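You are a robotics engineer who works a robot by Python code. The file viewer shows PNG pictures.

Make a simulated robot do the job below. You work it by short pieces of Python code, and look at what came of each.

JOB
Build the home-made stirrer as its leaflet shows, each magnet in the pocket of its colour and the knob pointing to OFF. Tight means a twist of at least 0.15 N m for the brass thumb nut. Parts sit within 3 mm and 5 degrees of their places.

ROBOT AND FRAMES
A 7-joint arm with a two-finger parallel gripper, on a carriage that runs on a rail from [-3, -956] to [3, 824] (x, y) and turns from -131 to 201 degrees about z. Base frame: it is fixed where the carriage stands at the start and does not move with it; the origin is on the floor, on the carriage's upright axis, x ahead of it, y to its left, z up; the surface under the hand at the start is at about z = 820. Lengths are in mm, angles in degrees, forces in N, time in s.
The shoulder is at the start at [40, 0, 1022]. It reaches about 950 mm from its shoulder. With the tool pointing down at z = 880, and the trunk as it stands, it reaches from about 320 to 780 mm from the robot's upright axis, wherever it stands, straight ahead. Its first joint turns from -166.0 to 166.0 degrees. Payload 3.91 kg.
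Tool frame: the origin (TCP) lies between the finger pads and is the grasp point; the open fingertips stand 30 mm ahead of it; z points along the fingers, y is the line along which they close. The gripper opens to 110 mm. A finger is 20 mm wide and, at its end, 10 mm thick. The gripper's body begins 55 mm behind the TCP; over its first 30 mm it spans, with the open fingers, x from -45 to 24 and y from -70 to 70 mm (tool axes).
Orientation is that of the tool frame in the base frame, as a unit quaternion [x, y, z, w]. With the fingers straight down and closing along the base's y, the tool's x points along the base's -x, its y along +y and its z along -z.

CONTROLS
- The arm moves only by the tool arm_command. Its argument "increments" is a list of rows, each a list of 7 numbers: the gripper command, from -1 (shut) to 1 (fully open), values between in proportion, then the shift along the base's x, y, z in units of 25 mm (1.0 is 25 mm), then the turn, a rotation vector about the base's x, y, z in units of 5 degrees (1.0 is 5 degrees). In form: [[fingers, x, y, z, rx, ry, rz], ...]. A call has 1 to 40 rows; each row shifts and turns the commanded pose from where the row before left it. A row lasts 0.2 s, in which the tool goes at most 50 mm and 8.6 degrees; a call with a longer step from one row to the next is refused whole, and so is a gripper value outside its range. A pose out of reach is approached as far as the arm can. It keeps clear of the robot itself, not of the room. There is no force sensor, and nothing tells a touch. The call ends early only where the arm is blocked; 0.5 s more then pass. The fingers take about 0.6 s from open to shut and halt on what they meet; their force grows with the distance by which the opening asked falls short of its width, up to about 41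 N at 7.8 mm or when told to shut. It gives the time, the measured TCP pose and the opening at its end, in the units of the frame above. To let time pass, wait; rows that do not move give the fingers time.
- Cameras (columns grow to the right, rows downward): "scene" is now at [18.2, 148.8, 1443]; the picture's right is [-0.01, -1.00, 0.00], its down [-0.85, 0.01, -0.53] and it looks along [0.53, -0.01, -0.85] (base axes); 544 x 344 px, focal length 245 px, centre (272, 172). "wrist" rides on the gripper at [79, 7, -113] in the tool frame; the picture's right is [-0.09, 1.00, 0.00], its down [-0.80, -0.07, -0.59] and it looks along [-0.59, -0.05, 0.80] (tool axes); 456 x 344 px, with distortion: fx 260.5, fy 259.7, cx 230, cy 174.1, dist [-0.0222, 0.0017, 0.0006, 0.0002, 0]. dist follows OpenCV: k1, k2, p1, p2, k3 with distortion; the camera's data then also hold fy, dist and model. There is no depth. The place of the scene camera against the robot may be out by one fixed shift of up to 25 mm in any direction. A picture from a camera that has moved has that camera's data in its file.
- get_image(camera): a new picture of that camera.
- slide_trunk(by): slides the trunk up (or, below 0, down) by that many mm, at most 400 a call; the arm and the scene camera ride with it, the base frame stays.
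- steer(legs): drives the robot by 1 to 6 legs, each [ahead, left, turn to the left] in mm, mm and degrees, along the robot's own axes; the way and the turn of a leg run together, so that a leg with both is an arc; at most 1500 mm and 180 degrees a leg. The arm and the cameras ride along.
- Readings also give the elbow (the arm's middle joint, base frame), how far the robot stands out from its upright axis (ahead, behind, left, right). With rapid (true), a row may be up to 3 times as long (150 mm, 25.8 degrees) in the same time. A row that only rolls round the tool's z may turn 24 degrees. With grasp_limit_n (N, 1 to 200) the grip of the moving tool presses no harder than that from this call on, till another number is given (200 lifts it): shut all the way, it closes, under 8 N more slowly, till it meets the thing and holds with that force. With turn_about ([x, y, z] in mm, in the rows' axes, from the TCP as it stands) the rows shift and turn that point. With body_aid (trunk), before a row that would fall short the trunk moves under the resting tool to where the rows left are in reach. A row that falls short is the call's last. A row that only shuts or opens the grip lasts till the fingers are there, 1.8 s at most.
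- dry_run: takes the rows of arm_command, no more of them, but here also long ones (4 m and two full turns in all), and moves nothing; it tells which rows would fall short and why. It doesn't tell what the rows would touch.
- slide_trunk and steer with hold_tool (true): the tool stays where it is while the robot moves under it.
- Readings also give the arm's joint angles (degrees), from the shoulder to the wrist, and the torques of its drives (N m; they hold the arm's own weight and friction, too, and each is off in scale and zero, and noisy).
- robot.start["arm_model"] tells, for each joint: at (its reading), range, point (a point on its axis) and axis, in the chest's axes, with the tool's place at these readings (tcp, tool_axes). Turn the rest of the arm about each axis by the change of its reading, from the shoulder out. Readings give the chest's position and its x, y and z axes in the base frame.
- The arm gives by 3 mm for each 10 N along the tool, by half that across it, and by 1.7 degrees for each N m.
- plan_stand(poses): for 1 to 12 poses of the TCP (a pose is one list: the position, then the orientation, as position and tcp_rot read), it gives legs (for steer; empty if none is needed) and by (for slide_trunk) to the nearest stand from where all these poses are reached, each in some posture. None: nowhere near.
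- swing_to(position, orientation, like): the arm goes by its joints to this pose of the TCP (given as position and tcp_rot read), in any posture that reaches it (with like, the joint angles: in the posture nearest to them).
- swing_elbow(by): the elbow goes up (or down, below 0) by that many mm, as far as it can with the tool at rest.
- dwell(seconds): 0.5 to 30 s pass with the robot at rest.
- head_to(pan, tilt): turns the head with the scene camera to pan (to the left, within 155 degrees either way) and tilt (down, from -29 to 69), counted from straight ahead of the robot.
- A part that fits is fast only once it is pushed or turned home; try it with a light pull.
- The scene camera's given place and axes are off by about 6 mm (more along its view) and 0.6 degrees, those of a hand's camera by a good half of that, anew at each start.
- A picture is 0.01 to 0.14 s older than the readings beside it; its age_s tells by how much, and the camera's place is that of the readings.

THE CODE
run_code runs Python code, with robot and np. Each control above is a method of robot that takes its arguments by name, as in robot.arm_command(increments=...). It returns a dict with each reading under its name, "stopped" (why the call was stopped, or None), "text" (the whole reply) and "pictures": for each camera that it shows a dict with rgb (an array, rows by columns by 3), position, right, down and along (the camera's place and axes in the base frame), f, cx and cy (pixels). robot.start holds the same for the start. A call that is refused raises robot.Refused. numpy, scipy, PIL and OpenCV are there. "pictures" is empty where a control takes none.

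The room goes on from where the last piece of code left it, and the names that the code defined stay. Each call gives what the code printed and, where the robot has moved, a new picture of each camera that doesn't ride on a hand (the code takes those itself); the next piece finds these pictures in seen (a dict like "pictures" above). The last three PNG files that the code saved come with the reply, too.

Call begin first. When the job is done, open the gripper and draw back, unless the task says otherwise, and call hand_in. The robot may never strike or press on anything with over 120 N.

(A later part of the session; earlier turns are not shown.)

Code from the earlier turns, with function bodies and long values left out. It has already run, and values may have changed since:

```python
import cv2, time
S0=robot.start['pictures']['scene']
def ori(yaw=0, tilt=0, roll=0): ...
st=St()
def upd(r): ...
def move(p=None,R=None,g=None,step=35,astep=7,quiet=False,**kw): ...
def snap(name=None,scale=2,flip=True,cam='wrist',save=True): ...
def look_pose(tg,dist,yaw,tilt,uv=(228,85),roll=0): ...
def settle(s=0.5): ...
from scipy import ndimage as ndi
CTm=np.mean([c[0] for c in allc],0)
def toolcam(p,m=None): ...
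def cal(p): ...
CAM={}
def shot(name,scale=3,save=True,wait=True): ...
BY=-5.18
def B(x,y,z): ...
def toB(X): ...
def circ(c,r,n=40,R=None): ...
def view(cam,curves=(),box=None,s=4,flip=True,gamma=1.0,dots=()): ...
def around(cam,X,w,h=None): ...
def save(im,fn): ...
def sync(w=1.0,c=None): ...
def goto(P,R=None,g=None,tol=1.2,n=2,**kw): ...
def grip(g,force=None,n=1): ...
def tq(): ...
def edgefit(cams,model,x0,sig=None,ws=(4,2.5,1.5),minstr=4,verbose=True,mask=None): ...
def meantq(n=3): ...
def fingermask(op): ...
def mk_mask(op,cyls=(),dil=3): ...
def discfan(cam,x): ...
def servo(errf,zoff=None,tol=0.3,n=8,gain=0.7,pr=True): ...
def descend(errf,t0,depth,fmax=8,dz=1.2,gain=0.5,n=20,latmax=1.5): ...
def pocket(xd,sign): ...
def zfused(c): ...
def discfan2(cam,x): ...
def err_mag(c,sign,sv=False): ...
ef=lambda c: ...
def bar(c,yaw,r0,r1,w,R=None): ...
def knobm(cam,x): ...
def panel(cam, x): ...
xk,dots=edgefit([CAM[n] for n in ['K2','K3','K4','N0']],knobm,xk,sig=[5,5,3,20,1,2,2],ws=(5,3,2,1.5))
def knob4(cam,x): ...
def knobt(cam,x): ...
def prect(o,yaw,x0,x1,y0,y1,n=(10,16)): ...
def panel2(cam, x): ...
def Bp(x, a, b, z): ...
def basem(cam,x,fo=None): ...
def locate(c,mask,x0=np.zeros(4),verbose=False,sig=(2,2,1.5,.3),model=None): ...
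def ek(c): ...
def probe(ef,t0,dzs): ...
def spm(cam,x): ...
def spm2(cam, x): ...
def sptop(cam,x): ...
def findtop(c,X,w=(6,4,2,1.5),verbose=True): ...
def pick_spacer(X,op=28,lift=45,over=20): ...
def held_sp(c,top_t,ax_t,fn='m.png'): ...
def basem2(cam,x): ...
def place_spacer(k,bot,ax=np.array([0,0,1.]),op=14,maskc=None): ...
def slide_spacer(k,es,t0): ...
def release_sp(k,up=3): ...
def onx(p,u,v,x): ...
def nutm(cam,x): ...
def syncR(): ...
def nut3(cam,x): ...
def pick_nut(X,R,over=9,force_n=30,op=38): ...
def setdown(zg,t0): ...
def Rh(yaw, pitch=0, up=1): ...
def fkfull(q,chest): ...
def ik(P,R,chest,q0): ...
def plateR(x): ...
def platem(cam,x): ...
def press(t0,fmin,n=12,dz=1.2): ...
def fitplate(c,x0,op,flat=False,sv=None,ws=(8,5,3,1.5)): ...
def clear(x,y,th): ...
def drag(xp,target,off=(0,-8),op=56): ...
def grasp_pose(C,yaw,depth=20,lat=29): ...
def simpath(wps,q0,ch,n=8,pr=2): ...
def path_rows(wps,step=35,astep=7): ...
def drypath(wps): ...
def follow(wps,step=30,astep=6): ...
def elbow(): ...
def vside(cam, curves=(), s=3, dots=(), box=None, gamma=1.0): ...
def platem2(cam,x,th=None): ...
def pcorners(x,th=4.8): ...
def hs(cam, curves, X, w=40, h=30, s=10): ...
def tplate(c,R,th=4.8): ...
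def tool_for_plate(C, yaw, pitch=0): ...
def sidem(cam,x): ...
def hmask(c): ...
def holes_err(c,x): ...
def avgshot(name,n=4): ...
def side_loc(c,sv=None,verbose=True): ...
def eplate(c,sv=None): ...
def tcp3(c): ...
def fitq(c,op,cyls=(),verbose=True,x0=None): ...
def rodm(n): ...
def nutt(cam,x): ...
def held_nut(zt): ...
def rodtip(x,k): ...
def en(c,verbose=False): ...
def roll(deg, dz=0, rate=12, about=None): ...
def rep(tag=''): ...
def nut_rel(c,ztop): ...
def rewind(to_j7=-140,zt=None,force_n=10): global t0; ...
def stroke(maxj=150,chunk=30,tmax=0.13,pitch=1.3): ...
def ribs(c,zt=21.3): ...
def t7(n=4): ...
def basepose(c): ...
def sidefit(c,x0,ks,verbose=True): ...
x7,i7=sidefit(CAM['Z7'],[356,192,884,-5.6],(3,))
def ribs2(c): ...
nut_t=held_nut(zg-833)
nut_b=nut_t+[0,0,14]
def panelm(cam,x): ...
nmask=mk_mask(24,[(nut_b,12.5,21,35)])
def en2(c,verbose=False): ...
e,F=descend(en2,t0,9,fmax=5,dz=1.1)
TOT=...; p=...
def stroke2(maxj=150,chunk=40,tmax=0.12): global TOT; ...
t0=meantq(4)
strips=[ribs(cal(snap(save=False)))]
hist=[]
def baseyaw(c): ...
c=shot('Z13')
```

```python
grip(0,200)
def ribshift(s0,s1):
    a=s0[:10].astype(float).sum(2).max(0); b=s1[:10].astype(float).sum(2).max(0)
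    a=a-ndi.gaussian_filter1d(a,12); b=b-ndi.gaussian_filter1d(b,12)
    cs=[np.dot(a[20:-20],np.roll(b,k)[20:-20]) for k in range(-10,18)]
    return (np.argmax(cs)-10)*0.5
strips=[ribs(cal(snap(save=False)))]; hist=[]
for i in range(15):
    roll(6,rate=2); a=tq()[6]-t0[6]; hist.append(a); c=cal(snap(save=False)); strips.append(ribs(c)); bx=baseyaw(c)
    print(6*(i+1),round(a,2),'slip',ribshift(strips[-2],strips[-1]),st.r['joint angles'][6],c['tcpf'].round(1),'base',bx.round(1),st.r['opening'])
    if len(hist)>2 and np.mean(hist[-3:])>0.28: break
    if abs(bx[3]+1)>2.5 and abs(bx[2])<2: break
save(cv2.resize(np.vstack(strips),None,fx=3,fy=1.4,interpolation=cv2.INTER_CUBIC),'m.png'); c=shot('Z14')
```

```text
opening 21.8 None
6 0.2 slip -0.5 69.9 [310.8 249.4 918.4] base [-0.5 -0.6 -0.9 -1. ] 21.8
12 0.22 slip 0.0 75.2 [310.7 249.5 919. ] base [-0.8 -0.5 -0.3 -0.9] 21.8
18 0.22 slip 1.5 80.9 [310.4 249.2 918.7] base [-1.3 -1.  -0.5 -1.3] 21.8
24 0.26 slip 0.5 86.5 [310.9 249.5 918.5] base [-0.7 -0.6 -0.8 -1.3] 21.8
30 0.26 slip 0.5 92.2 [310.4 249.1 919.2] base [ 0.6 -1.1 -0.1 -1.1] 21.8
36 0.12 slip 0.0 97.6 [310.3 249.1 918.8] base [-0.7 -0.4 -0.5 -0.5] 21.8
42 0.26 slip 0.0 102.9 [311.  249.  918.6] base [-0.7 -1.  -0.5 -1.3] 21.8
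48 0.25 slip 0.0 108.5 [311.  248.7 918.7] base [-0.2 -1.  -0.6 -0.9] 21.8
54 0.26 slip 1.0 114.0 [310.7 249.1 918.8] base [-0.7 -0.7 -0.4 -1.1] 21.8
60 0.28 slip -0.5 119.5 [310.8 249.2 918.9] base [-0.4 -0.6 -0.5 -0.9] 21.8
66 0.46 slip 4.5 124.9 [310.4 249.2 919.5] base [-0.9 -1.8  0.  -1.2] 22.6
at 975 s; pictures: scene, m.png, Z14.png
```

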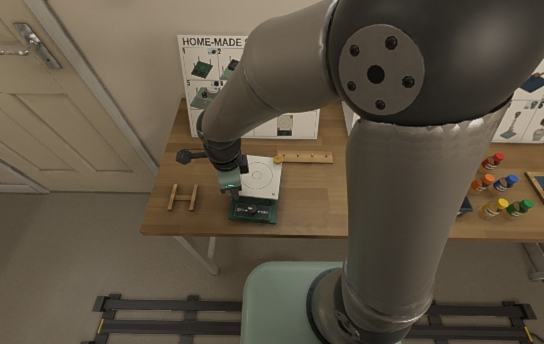

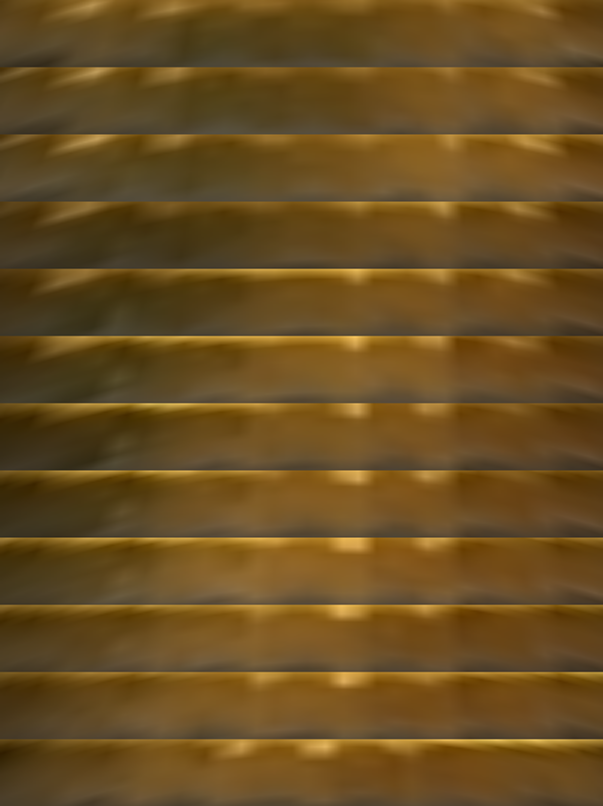

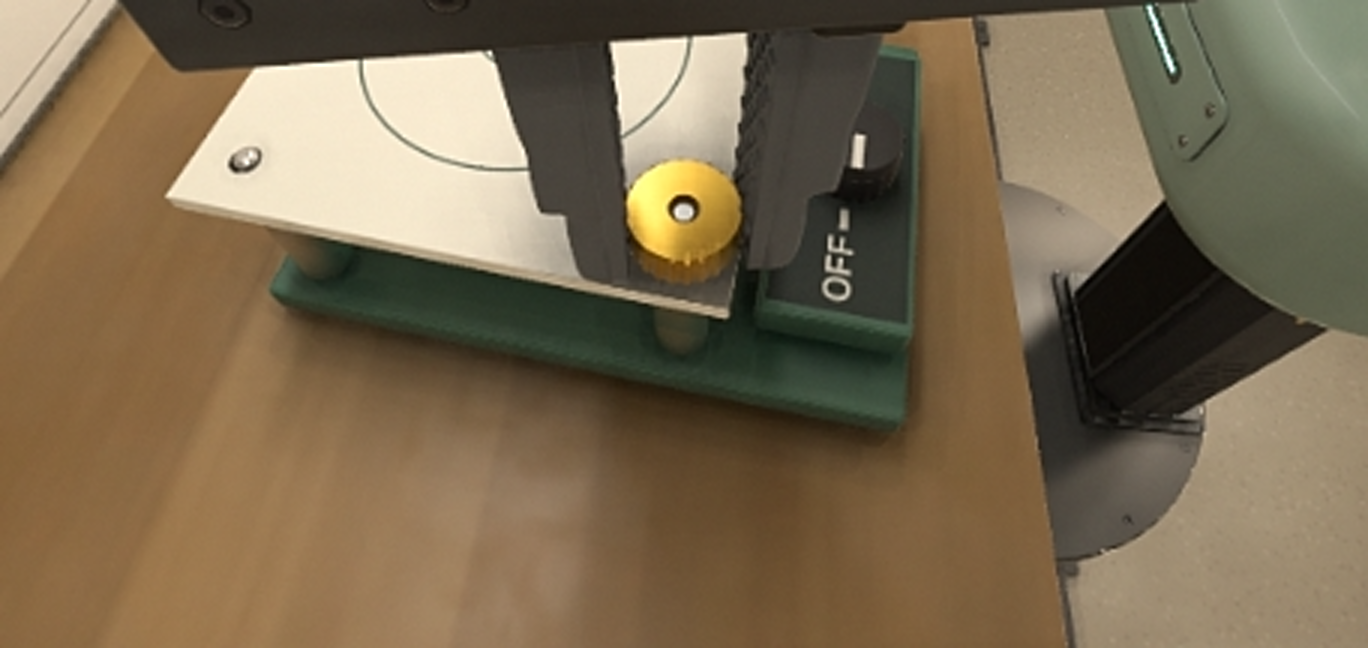

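```python
grip(38); move(st.cp+[0,0,45],step=10,quiet=True); syncR(); sync(1.0)
move([360,190,968],ori(10,0),g=36,quiet=True)
move([403.5,136,965],ori(100,0),quiet=True)
goto([403.5,136,930],step=12)
c=shot('tmp',save=False); X=nut_rel(c,897.8+c['tcpf'][2]-zfused(c)); e=X+[0,0,21]-c['tcpf']; print(e)
assert np.linalg.norm(e[:2])<4
move(st.cp+e,step=4,quiet=True)
for i in range(4):
    c=cal(snap(save=False)); X=nut_rel(c,897.8+c['tcpf'][2]-zfused(c)); e=X+[0,0,21]-c['tcpf']; print('centre',e.round(2))
    if np.linalg.norm(e[:2])<0.45 and abs(e[2])<1: break
    move(st.cp+0.7*e,quiet=True)
t0=meantq(4); print('zero',t0[6]); grip(0,200)
strips=[ribs(cal(snap(save=False)))]; hist=[]
for i in range(20):
    roll(5,rate=2); a=tq()[6]-t0[6]; hist.append(a); c=cal(snap(save=False)); strips.append(ribs(c)); xx,_=sidefit(c,x7,(3,),verbose=False)
    print(5*(i+1),round(a,2),'slip',ribshift(strips[-2],strips[-1]),st.r['joint angles'][6],c['tcpf'].round(1),'plate',xx.round(1),st.r['opening'])
    if a>0.36 or abs(xx[3]+6.5)>2.5: break
save(cv2.resize(np.vstack(strips),None,fx=3,fy=1.2,interpolation=cv2.INTER_CUBIC),'m.png')
```

```text
opening 38.3 None
at [403.2 136.1 930. ] err [-0.3  0.1 -0. ] rerr [ 0.07 -0.31  0.33] open 36.4 q [-5.4, 14.2, 17.5, 125.6, -6.6, 40.8, -72.2]
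[  0.04180658  -0.10913536 -11.21822802]
centre [-0.55 -0.7   0.78]
centre [ 0.42  0.29 -0.26]
centre [ 0.65  0.29 -0.09]
centre [-0.85  0.17 -0.21]
zero 0.0925
opening 22.0 None
5 0.2 slip 3.5 -66.3 [404.5 135.2 919.4] plate [358.9 193.5 883.9  -6.5] 21.9
10 0.31 slip 2.0 -61.6 [404.1 135.5 918.7] plate [359.1 193.  884.3  -6.5] 21.9
15 0.34 slip 0.5 -57.1 [403.7 135.3 919.1] plate [358.3 193.3 883.9  -6.5] 21.9
20 0.33 slip -0.5 -51.9 [403.9 135.8 918.8] plate [358.2 193.6 883.5  -6.4] 21.9
25 0.29 slip 1.0 -47.5 [404.2 135.4 919.3] plate [358.6 193.1 883.8  -6.3] 21.9
30 0.35 slip 0.5 -43.2 [403.4 135.4 919.5] plate [358.  193.6 884.2  -6.8] 22.1
35 0.38 slip 0.0 -38.5 [403.9 135.4 918.9] plate [358.3 193.2 883.5  -6.6] 22.1
at 996 s; pictures: scene, m.png
```

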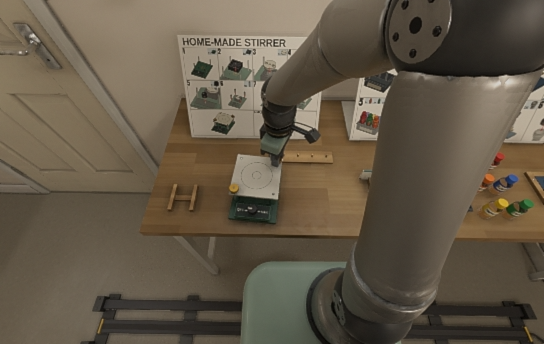

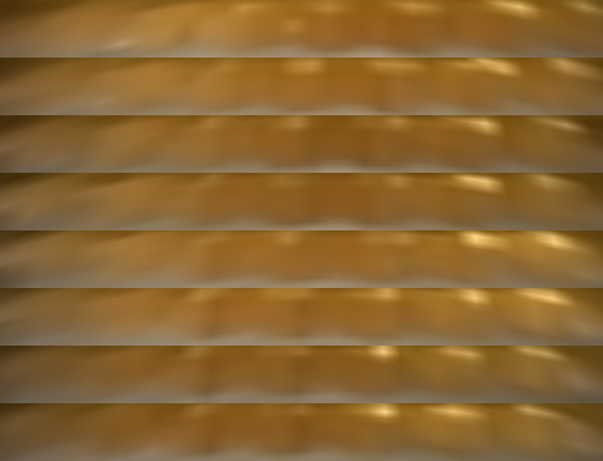

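```python
grip(40); move(st.cp+[0,0,50],step=10,quiet=True); syncR(); sync(1.0)
goto([335,195,1000],ori(BY,-8),g=110); c=shot('E0',save=False)
xb,_=edgefit(c,panelm,np.array([0,0,0,-1.]),sig=(2,2,1,3),minstr=3,ws=(5,3,2,1.5))
xq,_=edgefit(c,platem,np.r_[Bp(xb,0,0,884),BY+xb[3],0,0],mask=mk_mask(110),sig=[3,3,3,2,1,1],ws=(3,2,1.5)); print('plate off',(xq[:3]-Bp(xb,0,0,884)).round(1),round(xq[3]-BY-xb[3],1))
xk2,dots=edgefit(c,knobm,np.r_[Bp(xb,-90,0,864.5),84,xk[4:]],sig=[3,3,.01,10,.01,.1,.1],minstr=2); print('knob off',(xk2[:3]-Bp(xb,-90,0,864.5)).round(1),round(xk2[3]-90-BY-xb[3],1))
save(view(c,[],s=3),'E0.png')
# low view from the right side, over the free table
R=ori(BY+90,38); P=np.array([352,55,925.])
print((P+R.apply(CTm)).round(0),(P+R.apply([0,0,30])).round(0))
move([352,70,1000],ori(BY+90,0),quiet=True); move([352,55,990],R,quiet=True); move(P,R,step=15)
c=shot('E1',save=False); save(view(c,[],box=(90,0,370,190),s=5,gamma=.8),'E1.png')
```

```text
opening 40.2 None
at [333.5 194.8 999.2] err [-1.5 -0.2 -0.8] rerr [ 0.05 -0.46  0.12] open 110.0 q [-19.4, 5.4, 12.7, 123.2, 4.2, 57.6, 35.3]
fit [-0.19 -0.53 -0.82 -0.52] n 63 of 68 med 0.06
fit [ 3.5716e+02  1.9268e+02  8.8316e+02 -6.0200e+00  1.0000e-02 -2.2000e-01] n 82 of 104 med 0.12
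plate off [ 0.1  0.2 -0. ] -0.3
fit [267.1  201.36 863.68  82.22  11.95   0.92  11.74] n 41 of 48 med 0.28
knob off [-0.4 -0.1  0. ] -2.1
[334. -75. 966.] [354.  73. 901.]
t 1008.0 pos [350.8, 54.3, 923.0] rpy [ -0.26 -38.16  85.29] open 110.0 stop None q [1.9, 11.1, -11.3, 142.2, 57.1, 50.0, -144.8]
at 1009 s; pictures: scene, E0.png, E1.png
```

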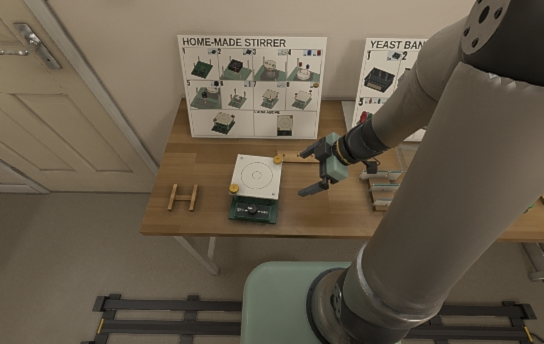

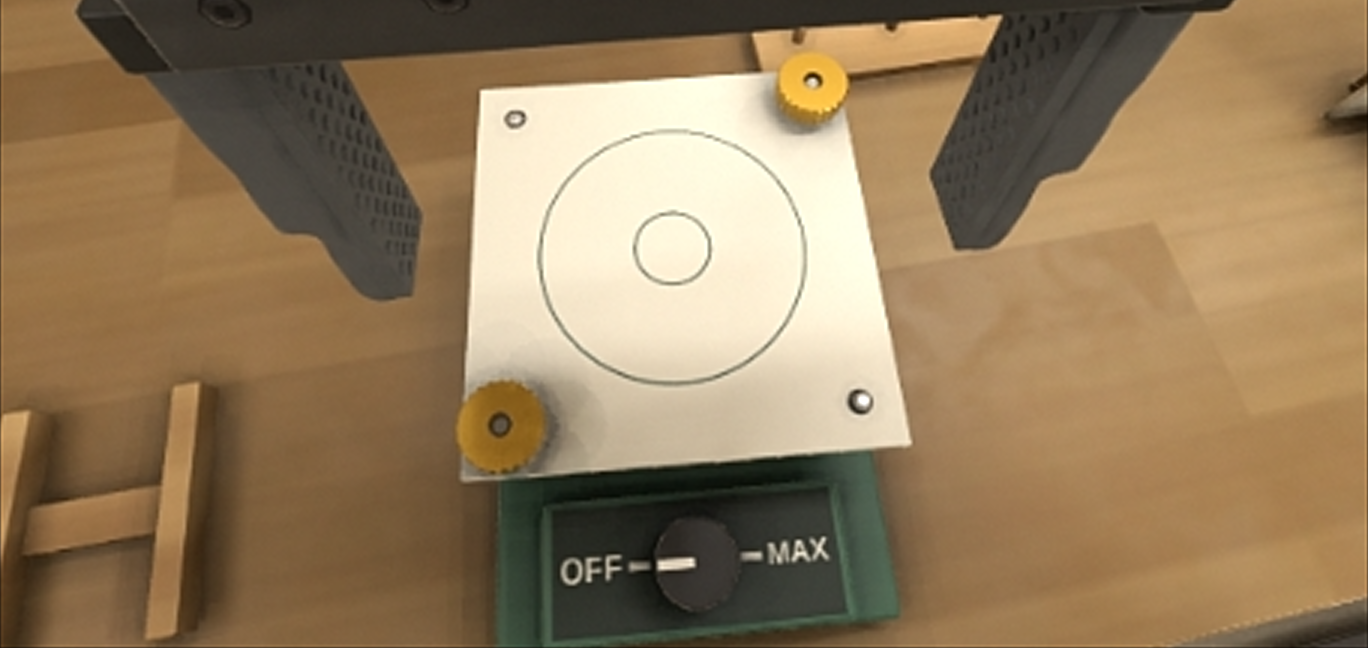

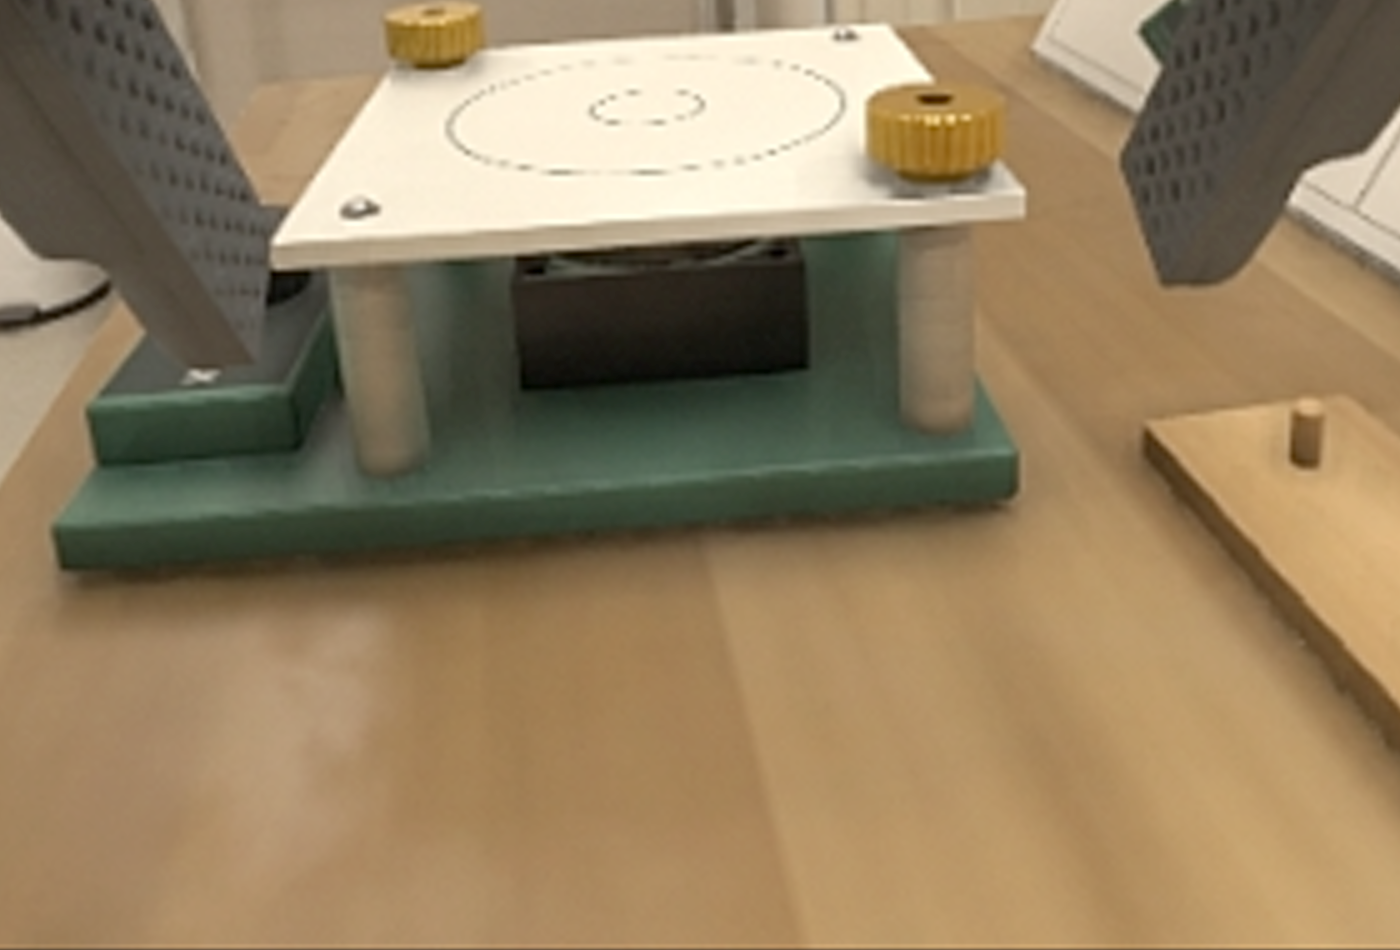

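```python
move([352,55,990],R,quiet=True); move([340,120,1000],ori(BY+60,0),quiet=True)
ims=[]
for yaw in (BY+60,BY):
    P,Rk=look_pose(B(-90,0,864),195,yaw,-8,(228,70)); print(P.round(0))
    move(P+[0,0,40],Rk,g=110,quiet=True); move(P,Rk,quiet=True)
    c=avgshot('E2',3)
    xb,_=edgefit(c,panelm,np.array([0,0,0,-.8]),sig=(2,2,1,3),minstr=3,ws=(5,3,2,1.5))
    def mk(cam,x): return bar(np.r_[x[:2],864.5+xb[2]],x[2],1.0,11.6,x[3])
    xm_,dots=edgefit(c,mk,np.r_[Bp(xb,-90,0,0)[:2],84,2.6],sig=[1,1,10,.5],minstr=5,ws=(3,2,1.5)); print('knob vs OFF',round(xm_[2]-90-BY-xb[3],2))
    ims.append(view(c,[],around(c,B(-90,0,858),110,70),s=6))
    move(P+[0,0,40],quiet=True)
save(np.hstack(ims),'m.png')
```

```text
[291. 233. 935.]
fit [ 0.85 -1.28  1.1  -0.82] n 51 of 68 med 0.16
fit [266.69 201.26  84.07   2.72] n 16 of 16 med 0.03
knob vs OFF 0.07
[307. 196. 935.]
fit [ 0.03 -0.63  0.2  -0.43] n 67 of 68 med 0.06
fit [267.67 201.14  83.83   2.76] n 16 of 16 med 0.03
knob vs OFF -0.56
at 1019 s; pictures: scene, m.png
```

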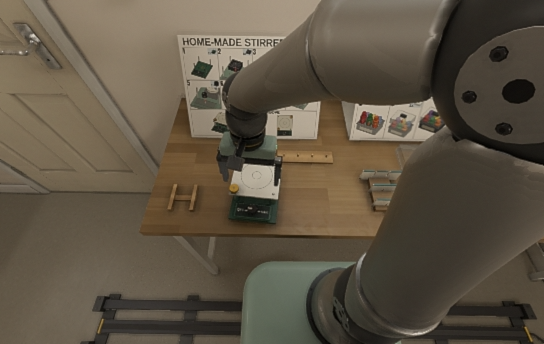

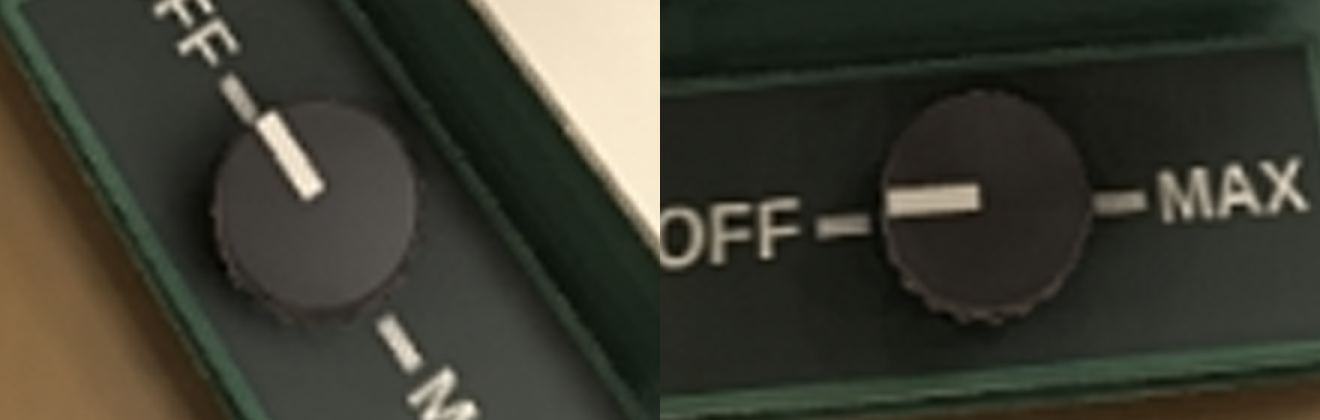

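```python
move(st.cp+[0,0,80],g=110,quiet=True)
move([443,-137,1138],ori(0,0))
upd(robot.head_to(pan=-0.8,tilt=57.8)); settle(1.0)
s=robot.get_image(camera='scene')['pictures']['scene']
a=cv2.resize(S0['rgb'][20:250,130:470],None,fx=3,fy=3,interpolation=cv2.INTER_CUBIC)
b=cv2.resize(s['rgb'][20:250,130:470],None,fx=3,fy=3,interpolation=cv2.INTER_CUBIC)
save(np.vstack([a,b]),'cmp.png')
```

```text
t 1022.7 pos [441.5, -137.6, 1137.9] rpy [-0.11 -0.46  0.  ] open 110.0 stop None q [6.5, 3.7, -12.5, 101.3, 0.9, 74.7, -18.7]
at 1025 s; pictures: scene, cmp.png
```

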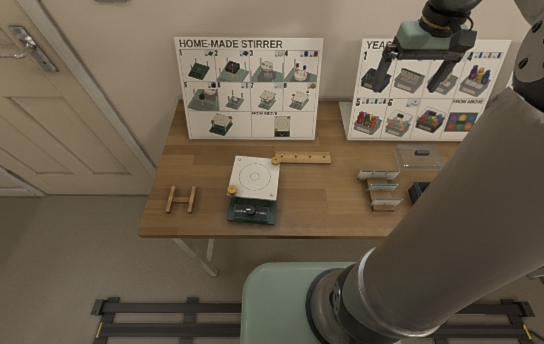

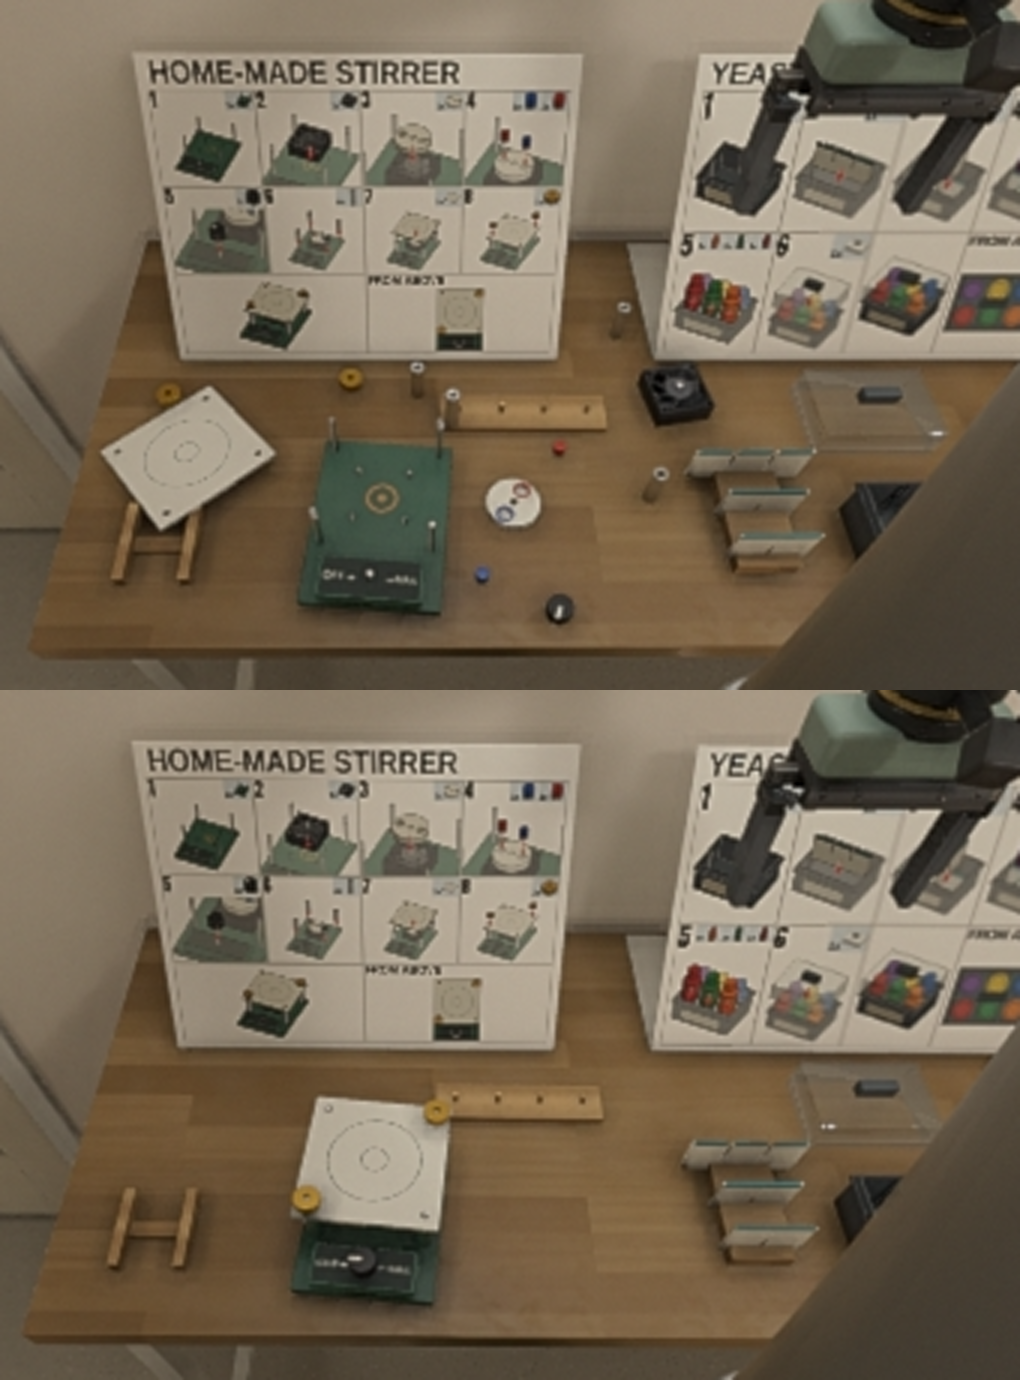

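Request:
hand_in()

```text
Handed in.
```

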